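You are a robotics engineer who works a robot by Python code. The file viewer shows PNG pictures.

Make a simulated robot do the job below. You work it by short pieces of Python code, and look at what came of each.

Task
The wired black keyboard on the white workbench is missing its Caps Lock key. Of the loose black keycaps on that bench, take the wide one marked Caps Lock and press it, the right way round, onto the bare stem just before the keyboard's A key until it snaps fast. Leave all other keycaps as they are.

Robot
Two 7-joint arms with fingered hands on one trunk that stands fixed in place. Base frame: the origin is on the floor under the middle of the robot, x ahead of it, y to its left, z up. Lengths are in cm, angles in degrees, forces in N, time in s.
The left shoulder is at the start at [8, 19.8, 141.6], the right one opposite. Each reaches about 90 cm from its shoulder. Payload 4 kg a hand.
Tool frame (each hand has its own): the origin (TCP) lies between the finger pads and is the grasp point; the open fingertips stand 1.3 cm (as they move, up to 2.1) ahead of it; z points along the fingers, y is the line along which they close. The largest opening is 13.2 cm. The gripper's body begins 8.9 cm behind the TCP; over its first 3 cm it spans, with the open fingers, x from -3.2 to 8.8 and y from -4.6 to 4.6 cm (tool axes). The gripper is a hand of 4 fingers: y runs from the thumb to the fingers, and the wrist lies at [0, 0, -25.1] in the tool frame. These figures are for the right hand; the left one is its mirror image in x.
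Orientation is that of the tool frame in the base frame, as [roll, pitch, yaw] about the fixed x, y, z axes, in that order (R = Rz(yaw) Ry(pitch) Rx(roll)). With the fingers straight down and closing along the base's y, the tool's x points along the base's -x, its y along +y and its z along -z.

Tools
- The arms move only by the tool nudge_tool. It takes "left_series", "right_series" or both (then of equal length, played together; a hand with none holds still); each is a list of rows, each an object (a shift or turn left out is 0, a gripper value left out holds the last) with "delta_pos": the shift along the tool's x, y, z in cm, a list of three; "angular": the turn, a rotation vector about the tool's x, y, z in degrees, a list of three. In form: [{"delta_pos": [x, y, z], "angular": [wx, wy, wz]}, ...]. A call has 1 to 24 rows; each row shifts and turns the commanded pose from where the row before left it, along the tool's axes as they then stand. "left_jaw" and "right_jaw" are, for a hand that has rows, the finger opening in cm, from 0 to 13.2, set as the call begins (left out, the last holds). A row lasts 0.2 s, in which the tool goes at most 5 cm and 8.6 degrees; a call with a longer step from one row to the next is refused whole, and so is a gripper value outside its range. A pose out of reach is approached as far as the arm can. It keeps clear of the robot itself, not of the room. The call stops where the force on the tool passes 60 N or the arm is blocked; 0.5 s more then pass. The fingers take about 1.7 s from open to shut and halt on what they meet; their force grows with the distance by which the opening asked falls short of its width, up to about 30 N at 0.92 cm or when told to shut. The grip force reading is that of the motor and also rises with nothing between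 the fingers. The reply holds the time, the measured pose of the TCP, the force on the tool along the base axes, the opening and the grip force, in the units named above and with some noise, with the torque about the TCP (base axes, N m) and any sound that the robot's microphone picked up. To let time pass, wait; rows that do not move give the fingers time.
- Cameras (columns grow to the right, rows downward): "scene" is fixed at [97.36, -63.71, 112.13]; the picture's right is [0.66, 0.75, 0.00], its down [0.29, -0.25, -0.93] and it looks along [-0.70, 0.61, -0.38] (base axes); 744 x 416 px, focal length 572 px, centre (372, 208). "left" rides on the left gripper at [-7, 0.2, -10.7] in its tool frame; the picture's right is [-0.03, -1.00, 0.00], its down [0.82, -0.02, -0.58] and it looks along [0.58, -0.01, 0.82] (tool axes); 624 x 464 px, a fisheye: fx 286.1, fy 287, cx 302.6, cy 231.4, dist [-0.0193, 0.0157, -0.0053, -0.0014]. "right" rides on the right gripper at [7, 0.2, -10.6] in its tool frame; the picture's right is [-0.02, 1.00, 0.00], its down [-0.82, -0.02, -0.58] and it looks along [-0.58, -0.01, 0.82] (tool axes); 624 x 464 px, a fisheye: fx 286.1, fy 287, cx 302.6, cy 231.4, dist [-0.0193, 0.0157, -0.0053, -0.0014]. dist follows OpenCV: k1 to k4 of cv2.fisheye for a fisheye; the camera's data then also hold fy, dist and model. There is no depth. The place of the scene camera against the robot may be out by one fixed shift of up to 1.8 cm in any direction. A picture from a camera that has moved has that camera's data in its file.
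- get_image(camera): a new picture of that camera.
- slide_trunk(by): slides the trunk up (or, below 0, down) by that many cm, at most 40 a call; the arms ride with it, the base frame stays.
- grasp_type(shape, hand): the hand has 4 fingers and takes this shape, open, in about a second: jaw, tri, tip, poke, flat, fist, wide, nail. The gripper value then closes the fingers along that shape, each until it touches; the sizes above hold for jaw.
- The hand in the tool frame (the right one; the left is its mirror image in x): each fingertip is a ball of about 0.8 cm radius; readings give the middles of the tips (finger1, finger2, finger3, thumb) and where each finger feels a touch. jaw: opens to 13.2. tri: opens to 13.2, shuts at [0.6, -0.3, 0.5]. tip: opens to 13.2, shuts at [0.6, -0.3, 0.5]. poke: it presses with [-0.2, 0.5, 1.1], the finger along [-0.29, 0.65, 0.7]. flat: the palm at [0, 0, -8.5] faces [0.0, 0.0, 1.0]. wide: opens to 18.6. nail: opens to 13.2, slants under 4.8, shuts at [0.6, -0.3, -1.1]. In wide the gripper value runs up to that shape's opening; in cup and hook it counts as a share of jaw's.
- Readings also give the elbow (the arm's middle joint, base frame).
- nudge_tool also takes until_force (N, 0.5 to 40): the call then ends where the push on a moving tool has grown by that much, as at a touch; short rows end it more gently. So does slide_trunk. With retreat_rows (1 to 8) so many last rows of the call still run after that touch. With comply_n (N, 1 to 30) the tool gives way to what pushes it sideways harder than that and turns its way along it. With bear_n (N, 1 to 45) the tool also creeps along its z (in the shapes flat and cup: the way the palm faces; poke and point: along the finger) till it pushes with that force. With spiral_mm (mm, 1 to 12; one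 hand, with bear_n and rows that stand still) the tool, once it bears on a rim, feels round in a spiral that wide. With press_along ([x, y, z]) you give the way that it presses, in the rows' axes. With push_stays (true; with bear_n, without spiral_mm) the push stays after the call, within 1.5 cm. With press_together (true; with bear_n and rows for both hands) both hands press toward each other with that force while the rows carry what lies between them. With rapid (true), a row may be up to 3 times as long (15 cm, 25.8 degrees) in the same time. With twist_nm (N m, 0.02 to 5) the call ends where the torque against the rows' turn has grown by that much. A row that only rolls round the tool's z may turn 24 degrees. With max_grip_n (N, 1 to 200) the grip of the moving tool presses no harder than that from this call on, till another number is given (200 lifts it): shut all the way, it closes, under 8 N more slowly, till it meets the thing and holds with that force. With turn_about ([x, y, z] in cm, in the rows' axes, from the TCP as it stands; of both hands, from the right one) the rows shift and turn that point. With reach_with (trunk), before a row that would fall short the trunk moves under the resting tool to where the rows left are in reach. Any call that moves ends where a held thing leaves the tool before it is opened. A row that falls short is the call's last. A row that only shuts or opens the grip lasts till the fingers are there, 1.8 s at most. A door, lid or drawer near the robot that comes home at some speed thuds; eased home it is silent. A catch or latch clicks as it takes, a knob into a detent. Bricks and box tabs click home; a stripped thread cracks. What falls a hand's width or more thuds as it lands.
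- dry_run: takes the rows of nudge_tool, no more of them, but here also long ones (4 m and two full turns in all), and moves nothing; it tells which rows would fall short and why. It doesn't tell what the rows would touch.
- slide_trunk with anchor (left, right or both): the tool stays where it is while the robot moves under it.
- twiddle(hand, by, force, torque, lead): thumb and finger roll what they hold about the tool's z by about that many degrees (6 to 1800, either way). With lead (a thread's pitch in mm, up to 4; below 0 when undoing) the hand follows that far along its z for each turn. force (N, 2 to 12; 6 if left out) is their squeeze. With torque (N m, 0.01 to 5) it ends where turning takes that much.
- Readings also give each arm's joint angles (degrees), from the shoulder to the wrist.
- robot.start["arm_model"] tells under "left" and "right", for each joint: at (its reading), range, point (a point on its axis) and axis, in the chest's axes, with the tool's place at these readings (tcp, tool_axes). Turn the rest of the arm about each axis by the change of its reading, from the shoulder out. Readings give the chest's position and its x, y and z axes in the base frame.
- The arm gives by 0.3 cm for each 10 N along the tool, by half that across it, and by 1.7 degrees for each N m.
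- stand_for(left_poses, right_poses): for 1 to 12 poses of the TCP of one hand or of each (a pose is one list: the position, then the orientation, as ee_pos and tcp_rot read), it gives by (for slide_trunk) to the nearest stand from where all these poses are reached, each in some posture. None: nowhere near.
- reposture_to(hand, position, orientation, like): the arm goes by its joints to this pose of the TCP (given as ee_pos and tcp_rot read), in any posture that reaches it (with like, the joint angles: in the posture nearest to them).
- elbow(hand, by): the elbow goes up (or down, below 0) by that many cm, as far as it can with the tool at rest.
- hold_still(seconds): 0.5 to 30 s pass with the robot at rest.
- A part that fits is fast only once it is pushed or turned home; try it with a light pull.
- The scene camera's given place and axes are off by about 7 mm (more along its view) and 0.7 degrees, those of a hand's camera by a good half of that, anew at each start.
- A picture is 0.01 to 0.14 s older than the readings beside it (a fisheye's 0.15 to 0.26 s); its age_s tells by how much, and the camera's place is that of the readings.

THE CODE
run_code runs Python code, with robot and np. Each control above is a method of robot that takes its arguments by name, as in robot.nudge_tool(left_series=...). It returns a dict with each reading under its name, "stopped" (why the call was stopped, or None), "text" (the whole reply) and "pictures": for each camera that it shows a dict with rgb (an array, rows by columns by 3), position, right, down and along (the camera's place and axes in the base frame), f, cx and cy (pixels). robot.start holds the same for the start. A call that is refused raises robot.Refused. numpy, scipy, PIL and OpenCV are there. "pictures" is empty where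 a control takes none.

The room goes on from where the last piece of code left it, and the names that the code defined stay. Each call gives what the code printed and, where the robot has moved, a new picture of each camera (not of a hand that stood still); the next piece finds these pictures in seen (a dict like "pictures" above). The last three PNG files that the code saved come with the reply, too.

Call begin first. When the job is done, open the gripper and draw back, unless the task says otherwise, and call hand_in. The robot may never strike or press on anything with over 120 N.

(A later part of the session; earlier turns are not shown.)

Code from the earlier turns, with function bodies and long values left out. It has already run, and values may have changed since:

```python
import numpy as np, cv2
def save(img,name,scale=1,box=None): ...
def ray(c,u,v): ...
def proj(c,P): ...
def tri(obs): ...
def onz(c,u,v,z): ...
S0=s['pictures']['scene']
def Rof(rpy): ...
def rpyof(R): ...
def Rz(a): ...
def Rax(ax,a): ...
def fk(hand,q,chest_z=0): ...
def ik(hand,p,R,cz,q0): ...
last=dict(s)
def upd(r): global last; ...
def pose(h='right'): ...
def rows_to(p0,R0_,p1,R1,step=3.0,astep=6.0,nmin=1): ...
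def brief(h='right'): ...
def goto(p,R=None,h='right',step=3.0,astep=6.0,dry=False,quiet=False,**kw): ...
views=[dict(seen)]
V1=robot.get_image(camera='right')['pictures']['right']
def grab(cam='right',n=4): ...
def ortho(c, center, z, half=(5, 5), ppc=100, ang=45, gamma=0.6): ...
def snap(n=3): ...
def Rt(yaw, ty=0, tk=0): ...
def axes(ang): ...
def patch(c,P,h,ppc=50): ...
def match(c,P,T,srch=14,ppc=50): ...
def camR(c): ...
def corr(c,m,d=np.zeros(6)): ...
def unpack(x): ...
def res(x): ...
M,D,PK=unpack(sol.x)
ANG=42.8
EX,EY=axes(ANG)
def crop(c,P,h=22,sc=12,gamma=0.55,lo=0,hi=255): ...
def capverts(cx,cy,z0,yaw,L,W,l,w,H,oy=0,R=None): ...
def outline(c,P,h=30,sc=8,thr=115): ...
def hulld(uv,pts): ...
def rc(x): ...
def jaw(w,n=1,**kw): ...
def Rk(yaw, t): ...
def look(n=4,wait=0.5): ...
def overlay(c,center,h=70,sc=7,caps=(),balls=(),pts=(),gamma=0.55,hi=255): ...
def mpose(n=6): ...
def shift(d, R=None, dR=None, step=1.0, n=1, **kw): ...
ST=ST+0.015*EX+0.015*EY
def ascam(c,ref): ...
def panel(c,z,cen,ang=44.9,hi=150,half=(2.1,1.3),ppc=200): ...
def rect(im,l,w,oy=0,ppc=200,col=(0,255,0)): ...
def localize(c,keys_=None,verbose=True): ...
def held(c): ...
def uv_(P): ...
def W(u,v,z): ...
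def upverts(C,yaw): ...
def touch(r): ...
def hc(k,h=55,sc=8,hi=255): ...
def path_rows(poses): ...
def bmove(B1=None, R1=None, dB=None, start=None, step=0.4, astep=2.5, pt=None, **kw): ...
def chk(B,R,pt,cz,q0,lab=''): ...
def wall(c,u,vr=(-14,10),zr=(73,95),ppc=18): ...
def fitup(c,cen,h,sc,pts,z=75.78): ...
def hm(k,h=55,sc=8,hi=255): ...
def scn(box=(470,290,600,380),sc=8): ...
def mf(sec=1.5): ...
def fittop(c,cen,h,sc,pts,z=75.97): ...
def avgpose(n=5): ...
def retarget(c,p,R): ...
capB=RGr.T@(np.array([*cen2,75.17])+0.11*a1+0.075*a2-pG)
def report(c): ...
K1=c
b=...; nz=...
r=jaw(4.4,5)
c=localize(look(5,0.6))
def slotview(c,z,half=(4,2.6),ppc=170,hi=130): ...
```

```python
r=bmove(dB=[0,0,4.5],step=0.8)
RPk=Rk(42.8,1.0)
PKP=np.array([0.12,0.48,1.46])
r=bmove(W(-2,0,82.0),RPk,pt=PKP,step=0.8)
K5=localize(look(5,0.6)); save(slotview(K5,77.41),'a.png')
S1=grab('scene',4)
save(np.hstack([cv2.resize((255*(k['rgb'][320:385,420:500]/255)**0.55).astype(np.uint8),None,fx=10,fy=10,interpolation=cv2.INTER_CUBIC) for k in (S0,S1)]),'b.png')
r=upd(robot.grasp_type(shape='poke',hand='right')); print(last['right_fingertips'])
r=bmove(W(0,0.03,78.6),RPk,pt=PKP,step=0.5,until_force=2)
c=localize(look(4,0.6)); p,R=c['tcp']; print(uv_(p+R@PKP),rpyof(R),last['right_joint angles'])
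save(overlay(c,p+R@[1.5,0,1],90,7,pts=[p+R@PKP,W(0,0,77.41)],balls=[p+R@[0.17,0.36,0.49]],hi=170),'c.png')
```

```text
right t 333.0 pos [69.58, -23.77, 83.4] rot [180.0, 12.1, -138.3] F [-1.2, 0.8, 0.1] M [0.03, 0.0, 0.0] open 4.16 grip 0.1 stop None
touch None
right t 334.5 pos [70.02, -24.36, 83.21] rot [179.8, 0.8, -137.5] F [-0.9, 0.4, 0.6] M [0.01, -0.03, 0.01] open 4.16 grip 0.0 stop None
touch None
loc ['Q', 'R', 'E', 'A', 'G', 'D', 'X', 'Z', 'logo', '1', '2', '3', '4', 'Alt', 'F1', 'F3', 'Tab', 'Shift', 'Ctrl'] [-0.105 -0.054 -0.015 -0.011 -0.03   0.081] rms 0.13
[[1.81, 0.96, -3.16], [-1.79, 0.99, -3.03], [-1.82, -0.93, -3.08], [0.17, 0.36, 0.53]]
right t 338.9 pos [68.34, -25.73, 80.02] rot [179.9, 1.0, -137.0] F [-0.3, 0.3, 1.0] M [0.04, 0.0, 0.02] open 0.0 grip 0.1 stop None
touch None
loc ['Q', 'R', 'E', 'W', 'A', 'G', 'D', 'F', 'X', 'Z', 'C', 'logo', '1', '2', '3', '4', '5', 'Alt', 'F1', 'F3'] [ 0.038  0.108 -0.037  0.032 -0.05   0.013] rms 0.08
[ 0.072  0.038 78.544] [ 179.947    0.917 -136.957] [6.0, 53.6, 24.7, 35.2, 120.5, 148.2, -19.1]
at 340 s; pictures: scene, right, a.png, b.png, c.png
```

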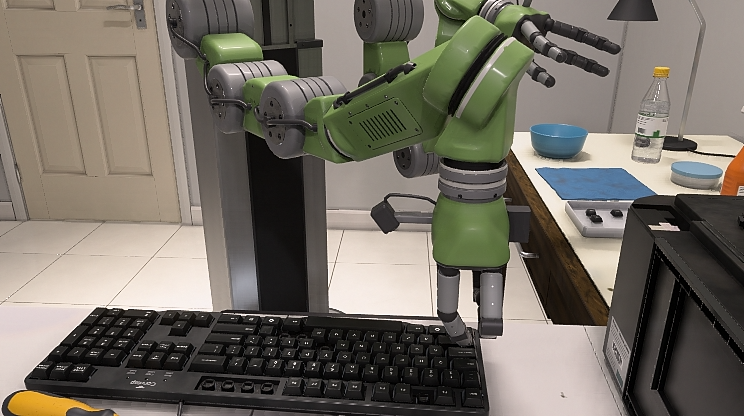

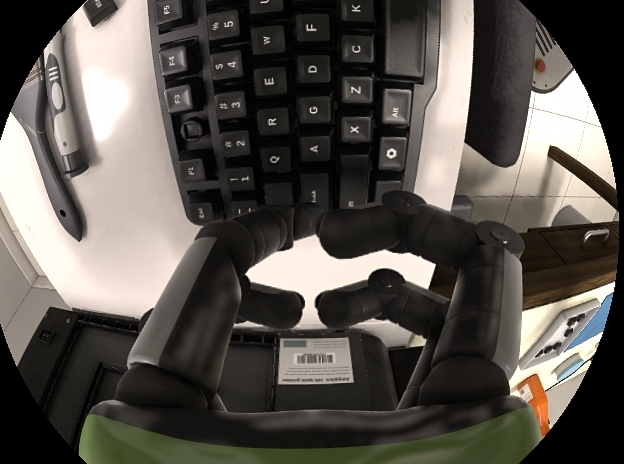

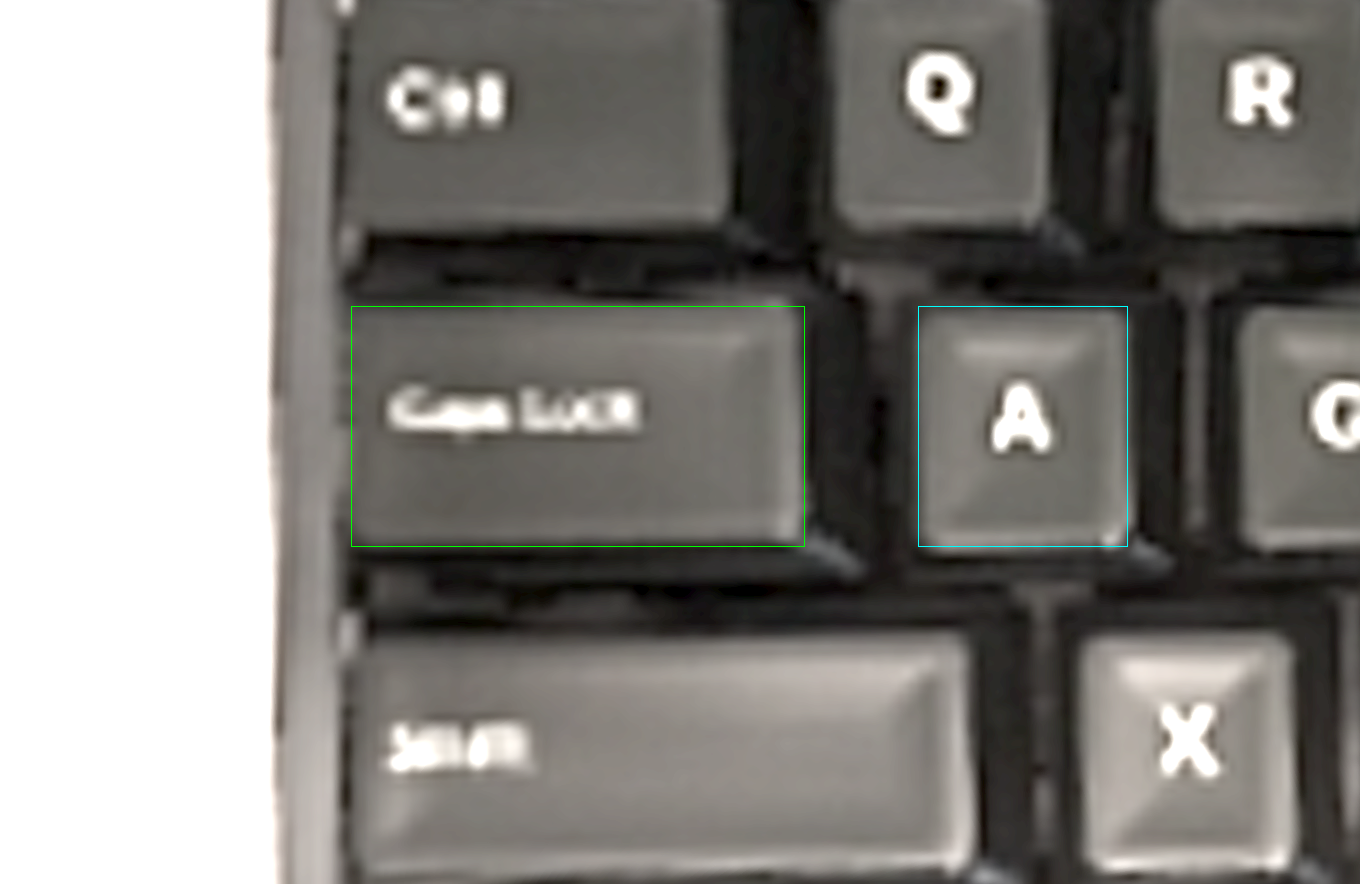

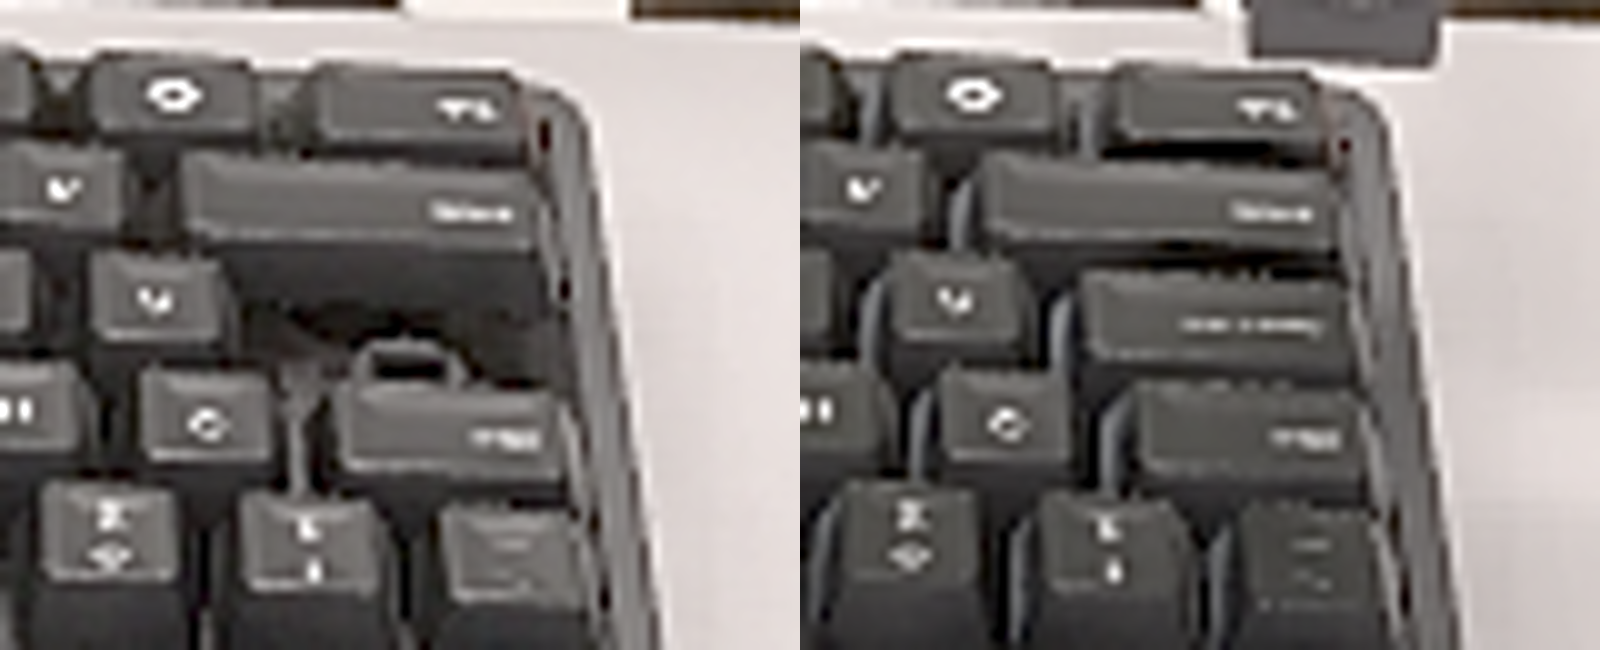

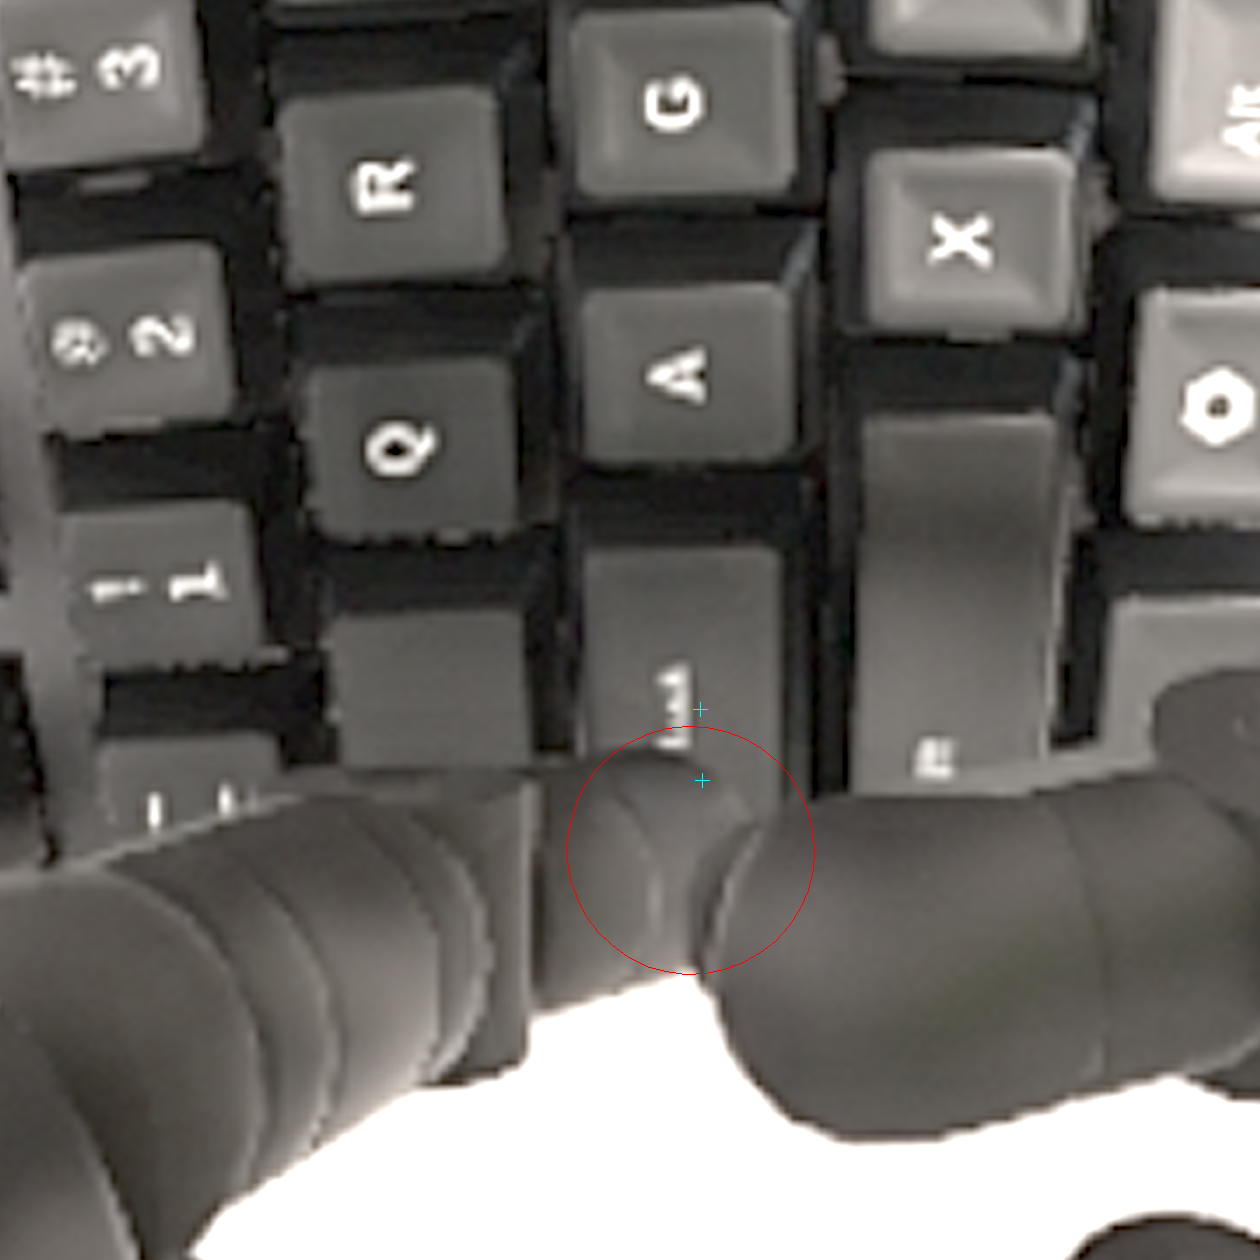

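```python
def extra(r):
    return [l for l in r['text'].split('\n') if not l.startswith(('left_','right_','t:','chest','trunk travel','right joints'))]
r=bmove(dB=[0,0,-1.5],pt=PKP,step=0.07,until_force=1.5); print(extra(r))
F,r=mf(1.0); c=localize(look(2,0.5),verbose=False); p,R=c['tcp']; print(uv_(p+R@PKP),F,touch(r),last['right_fingertips'][3])
if touch(r) and touch(r)[3]: print('touch at',uv_(p+R@np.array(touch(r)[3])))
```

```text
right t 344.2 pos [68.33, -25.85, 78.72] rot [179.9, 0.9, -137.0] F [0.9, 0.1, 0.7] M [0.05, -0.02, 0.02] open 0.0 grip 0.0 stop stopped in row 21 (right hand): the force on the tool changed by as much as was asked; the commanded pose now lies on the row's line, as far along as the tool got
touch [None, None, None, [0.18, 0.08, 1.59]]
['heard: click', "stopped in row 21 (right hand): the force on the tool changed by as much as was asked; the commanded pose now lies on the row's line, as far along as the tool got"]
[ 0.078 -0.013 77.289] [-0.056 -0.193  0.6  ] [None, None, None, [0.08, 0.0, 1.46]] [0.02, 0.01, 0.48]
touch at [ 0.036  0.467 77.29 ]
at 346 s; pictures: scene, right
```

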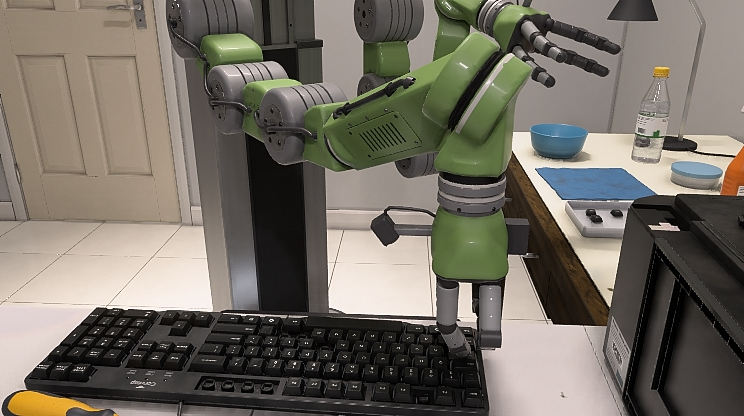

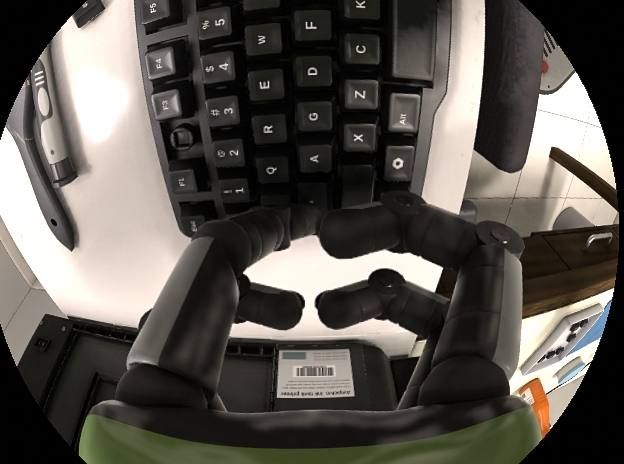

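```python
r=bmove(dB=[0,0,0.6],pt=PKP,step=0.15); print(extra(r))
r=bmove(dB=-0.4*EY,pt=PKP,step=0.1); print(last['right_fingertips'][3])
r=bmove(dB=[0,0,-0.8],pt=PKP,step=0.06,until_force=1.5); print(extra(r))
def status():
    F,r=mf(1.0); c=localize(look(2,0.5),verbose=False); p,R=c['tcp']; t=touch(r)
    print('tip',uv_(p+R@PKP),'F',F,'thumb',last['right_fingertips'][3],'touch',[None if x is None else uv_(p+R@np.array(x)) for x in (t or [])],extra(r)); return F
F=status()
for i in range(4):
    r=bmove(dB=[0,0,-0.1],pt=PKP,step=0.025,until_force=4); print(extra(r))
    F=status()
    if F[2]>4: break
```

```text
right t 347.1 pos [68.27, -25.66, 79.35] rot [179.9, 0.9, -137.0] F [0.7, 0.4, -0.5] M [0.0, -0.02, -0.03] open 0.0 grip 0.1 stop None
touch None
[]
right t 348.4 pos [68.06, -25.54, 79.22] rot [179.9, 0.9, -137.0] F [-0.1, -0.8, 1.0] M [0.0, 0.02, 0.0] open 0.0 grip 0.0 stop None
touch None
[0.07, 0.07, 0.53]
right t 351.9 pos [67.99, -25.49, 78.69] rot [179.9, 0.9, -137.0] F [-0.2, 0.1, 1.1] M [0.01, 0.0, -0.03] open 0.0 grip 0.1 stop stopped in row 14 (right hand): the force on the tool changed by as much as was asked; the commanded pose now lies on the row's line, as far along as the tool got
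touch [None, None, None, [0.14, 0.04, 1.52]]
['heard: click, click', "stopped in row 14 (right hand): the force on the tool changed by as much as was asked; the commanded pose now lies on the row's line, as far along as the tool got"]
tip [ 0.09  -0.399 77.293] F [ 0.02  -0.141  0.73 ] thumb [-0.01, 0.05, 0.56] touch [None, None, None, array([ 0.139,  0.061, 77.321])] []
right t 354.5 pos [68.11, -25.46, 78.68] rot [179.9, 1.0, -137.0] F [0.6, -0.1, 3.4] M [0.02, 0.02, 0.02] open 0.0 grip 0.0 stop None
touch [None, None, None, [0.05, 0.02, 1.43]]
[]
tip [ 0.016 -0.351 77.241] F [-0.142  0.554  3.44 ] thumb [-0.01, 0.05, 0.56] touch [None, None, None, array([-0.036, -0.061, 77.171])] []
right t 357.1 pos [68.28, -25.46, 78.68] rot [180.0, 1.0, -137.0] F [-0.6, 0.3, 4.2] M [-0.02, 0.0, 0.0] open 0.0 grip 0.1 stop None
touch [None, None, None, [0.09, 0.0, 1.56]]
[]
tip [ 0.039 -0.36  77.255] F [-0.064 -0.349  3.97 ] thumb [-0.02, 0.1, 0.55] touch [None, None, None, array([ 0.016,  0.16 , 77.235])] []
right t 359.7 pos [68.26, -25.42, 78.63] rot [180.0, 1.0, -137.0] F [0.3, 0.3, 4.6] M [0.04, -0.01, -0.02] open 0.0 grip 0.0 stop None
touch [None, None, None, [0.14, 0.01, 1.51]]
[]
tip [ 0.034 -0.355 77.246] F [-0.368  0.559  4.88 ] thumb [-0.03, -0.01, 0.59] touch [None, None, None, array([ 0.081,  0.046, 77.185])] []
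at 361 s; pictures: scene, right
```

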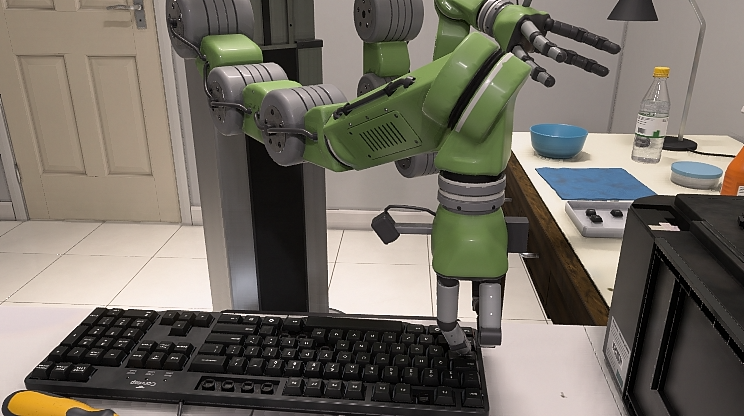

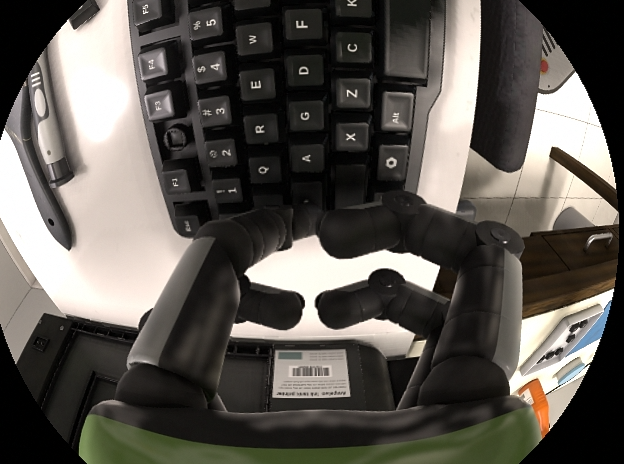

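```python
for i in range(8):
    r=bmove(dB=[0,0,-0.1],pt=PKP,step=0.025,until_force=5); print(extra(r))
    F=status()
    if F[2]>11: break
```

```text
right t 362.5 pos [68.17, -25.46, 78.54] rot [179.9, 1.0, -137.0] F [0.5, -0.7, 4.8] M [0.03, 0.0, 0.0] open 0.0 grip 0.0 stop None
touch [None, None, None, [0.29, 0.01, 1.56]]
[]
tip [ 0.034 -0.324 77.244] F [-0.036  0.565  5.27 ] thumb [-0.02, 0.08, 0.47] touch [None, None, None, array([ 0.012,  0.016, 77.224])] []
right t 365.0 pos [68.11, -25.48, 78.63] rot [-179.8, 1.1, -137.0] F [0.4, -1.4, 7.1] M [-0.03, 0.02, 0.01] open 0.0 grip 0.0 stop None
touch [None, None, None, [0.15, 0.03, 1.65]]
[]
tip [ 0.018 -0.349 77.243] F [1.555 0.414 7.56 ] thumb [0.03, 0.07, 0.55] touch [None, None, None, array([-0.075,  0.051, 77.175])] []
right t 367.7 pos [68.2, -25.52, 78.58] rot [-179.9, 1.2, -137.0] F [0.1, -0.2, 8.1] M [0.02, 0.01, 0.0] open 0.0 grip 0.1 stop None
touch [None, None, None, [0.06, 0.14, 1.51]]
[]
tip [ 0.038 -0.278 77.245] F [ 0.886 -0.235  8.66 ] thumb [-0.03, 0.08, 0.5] touch [None, None, None, array([ 0.067,  0.082, 77.275])] []
right t 370.4 pos [68.15, -25.45, 78.59] rot [-179.8, 1.3, -137.1] F [-0.1, -1.0, 9.1] M [0.0, 0.04, -0.01] open 0.0 grip 0.0 stop None
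touch [None, None, None, [0.09, 0.08, 1.43]]
['heard: snap']
tip [ 0.069 -0.342 77.264] F [ 0.792 -0.161 10.08 ] thumb [-0.01, 0.08, 0.46] touch [None, None, None, array([ 0.048,  0.058, 77.256])] []
right t 373.1 pos [67.95, -25.49, 78.63] rot [-179.8, 1.1, -137.1] F [-3.9, -0.9, 12.2] M [-0.04, 0.02, 0.02] open 0.0 grip 0.0 stop None
touch [None, None, None, [0.11, 0.14, 1.47]]
[]
tip [ 0.067 -0.396 77.261] F [ 2.497 -0.541 11.75 ] thumb [0.02, -0.04, 0.52] touch [None, None, None, array([-0.015,  0.074, 77.205])] []
at 375 s; pictures: scene
```

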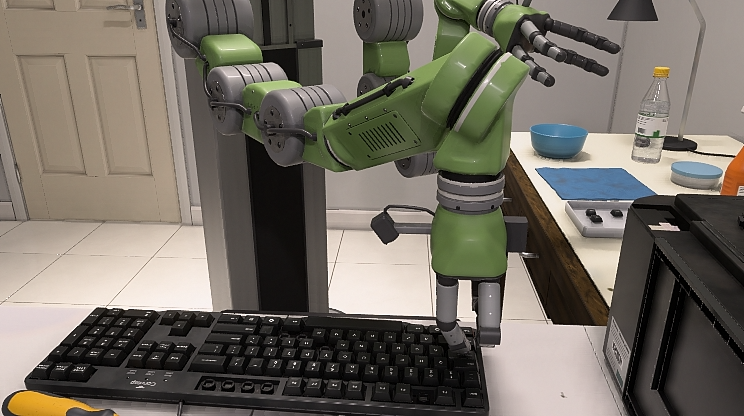

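```python
r=bmove(dB=[0,0,1.6],pt=PKP,step=0.1); print(extra(r))
r=bmove(W(-2.5,0,83.0),Rk(42.8,5),pt=PKP,step=0.7); print(extra(r))
r=upd(robot.grasp_type(shape='jaw',hand='right')); print(last['right_opening'])
K6=localize(look(5,0.6)); 
r=bmove(W(4,0,82.0),Rk(42.8,12),pt=PKP,step=0.7,until_force=3)
K7=localize(look(5,0.6))
save(np.vstack([slotview(K6,77.41,ppc=130),slotview(K7,77.41,ppc=130)]),'a.png')
r=goto([60,-28,95],Rk(42.8,14),until_force=5)
S2=grab('scene',4)
save(np.hstack([cv2.resize((255*(k['rgb'][320:385,420:500]/255)**0.55).astype(np.uint8),None,fx=10,fy=10,interpolation=cv2.INTER_CUBIC) for k in (S1,S2)]),'b.png')
a,b_=views[0]['right'],grab('right',2)
save(np.hstack([ortho(corr(k,M),W(8,7,0)[:2],75.6,(24,17),16,ang=ANG,gamma=0.8) for k in (V1,b_)]),'c.png')
```

```text
right t 378.3 pos [68.16, -25.45, 79.52] rot [180.0, 1.0, -137.0] F [0.5, 0.3, 1.1] M [-0.01, -0.02, 0.0] open 0.0 grip 0.0 stop None
touch None
[]
right t 380.3 pos [70.07, -24.17, 84.5] rot [-179.9, 5.3, -137.0] F [-0.6, 0.2, 0.5] M [-0.03, -0.04, -0.01] open 0.0 grip 0.1 stop None
touch None
[]
13.12
loc ['Q', 'R', 'E', 'A', 'G', 'D', 'X', 'Z', 'logo', '1', '2', '3', 'Alt', 'F1', 'F3', 'Tab', 'Shift', 'Ctrl'] [-0.003  0.053 -0.108  0.053 -0.047  0.059] rms 0.08
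right t 384.9 pos [65.12, -28.57, 83.29] rot [179.6, 12.0, -137.3] F [-0.8, 0.5, -0.2] M [0.01, -0.01, 0.0] open 13.18 grip 0.0 stop None
touch None
loc ['Q', 'R', 'E', 'W', 'U', 'A', 'G', 'D', 'F', 'N', 'X', 'Z', 'C', 'K', 'logo', '1', '2', '3', '4', '5', 'Alt', 'F1', 'F3', 'Tab', 'Shift', 'Ctrl'] [ 0.002 -0.029 -0.062  0.079 -0.072  0.034] rms 0.11
right t 391.2 pos [60.06, -27.96, 95.2] rot [-179.8, 14.0, -137.2] F [0.0, 0.2, 0.0] M [-0.01, 0.0, 0.01] open 13.18 grip 0.1 stop None
at 391 s; pictures: scene, right, a.png, b.png, c.png
```

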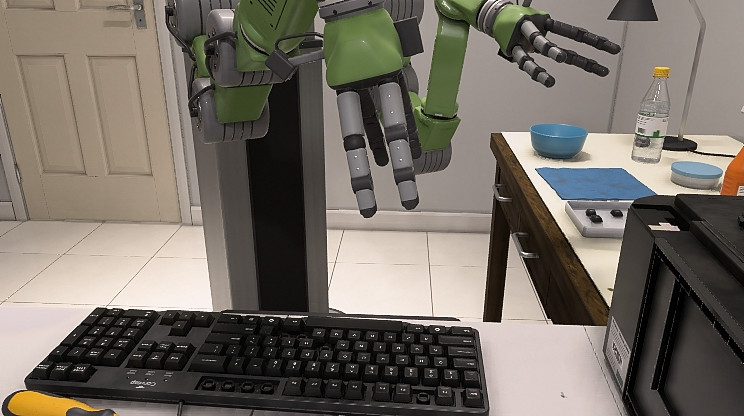

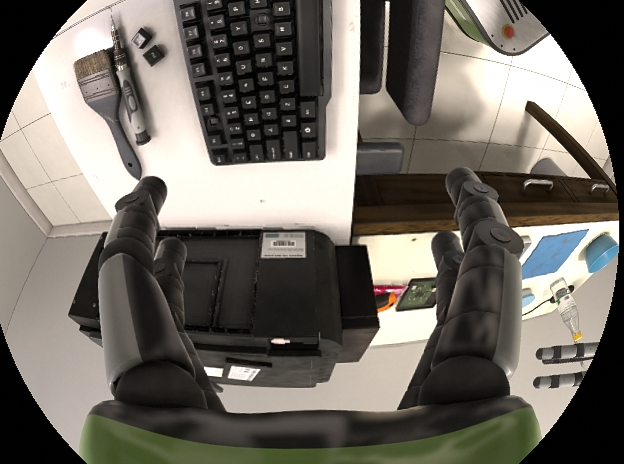

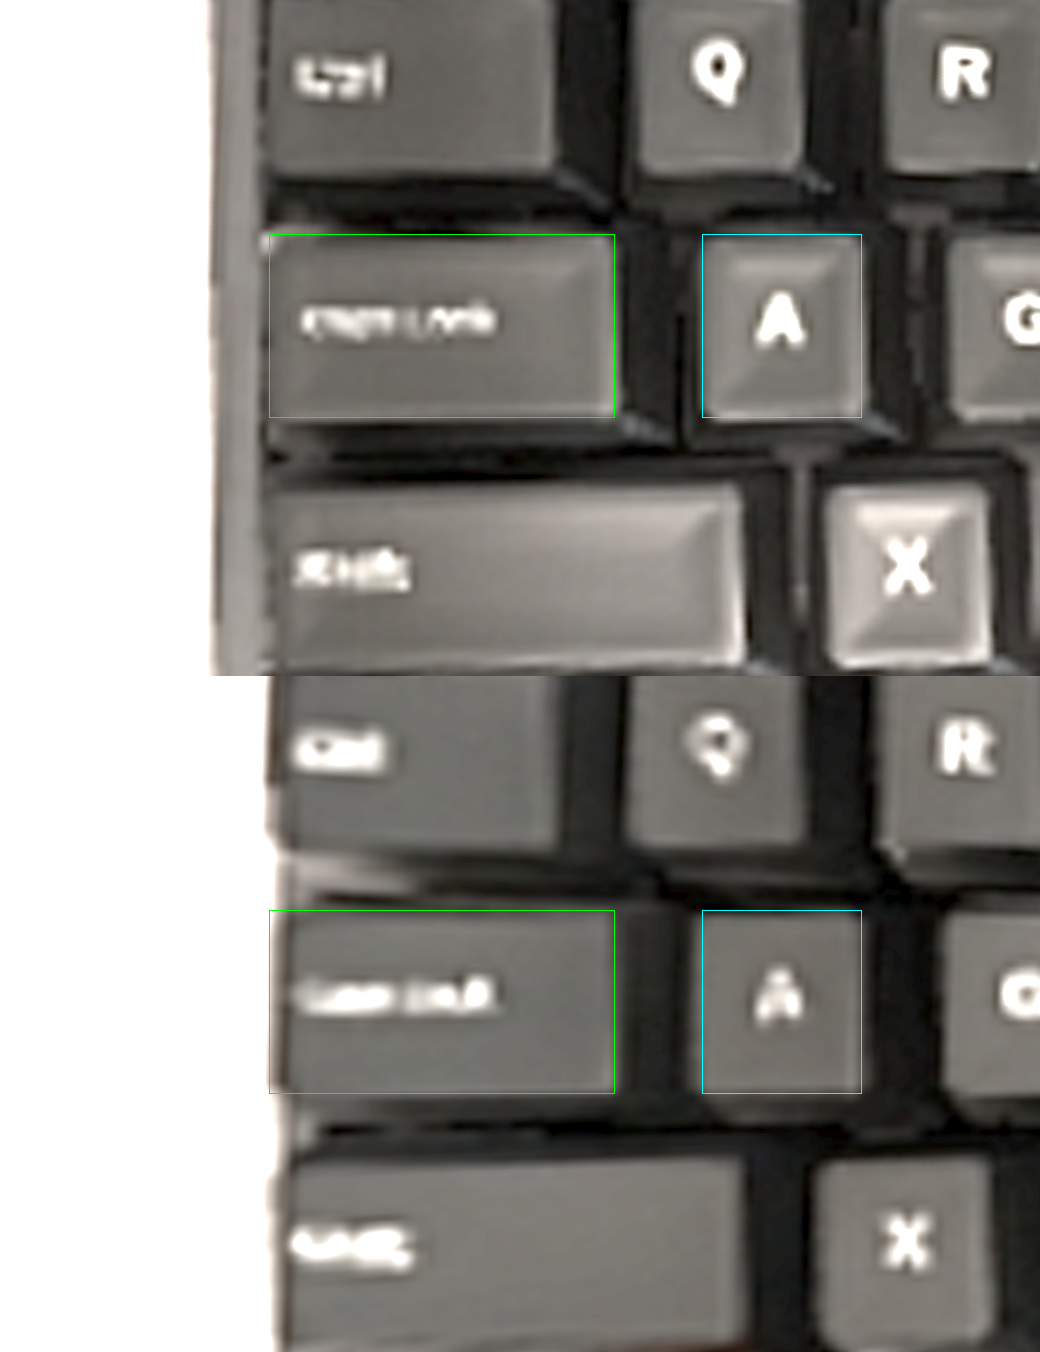

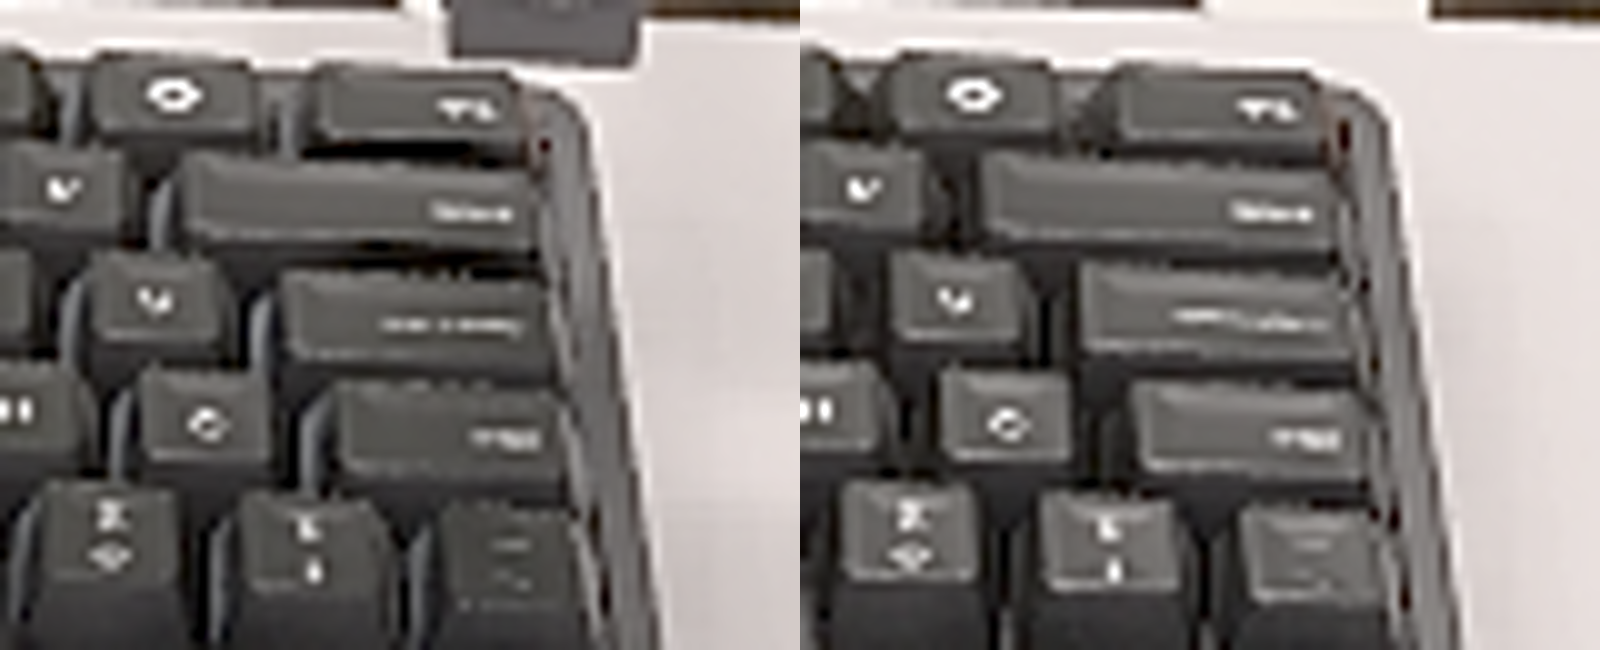

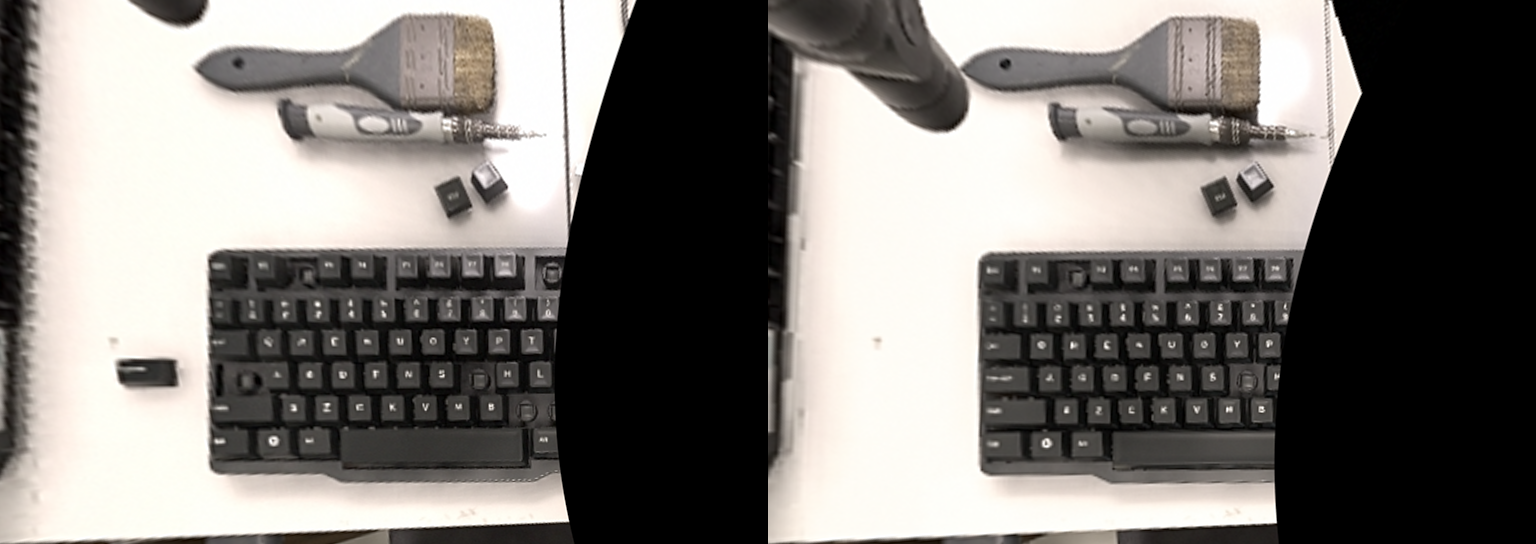

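Request:
hand_in()

```text
Handed in.
```

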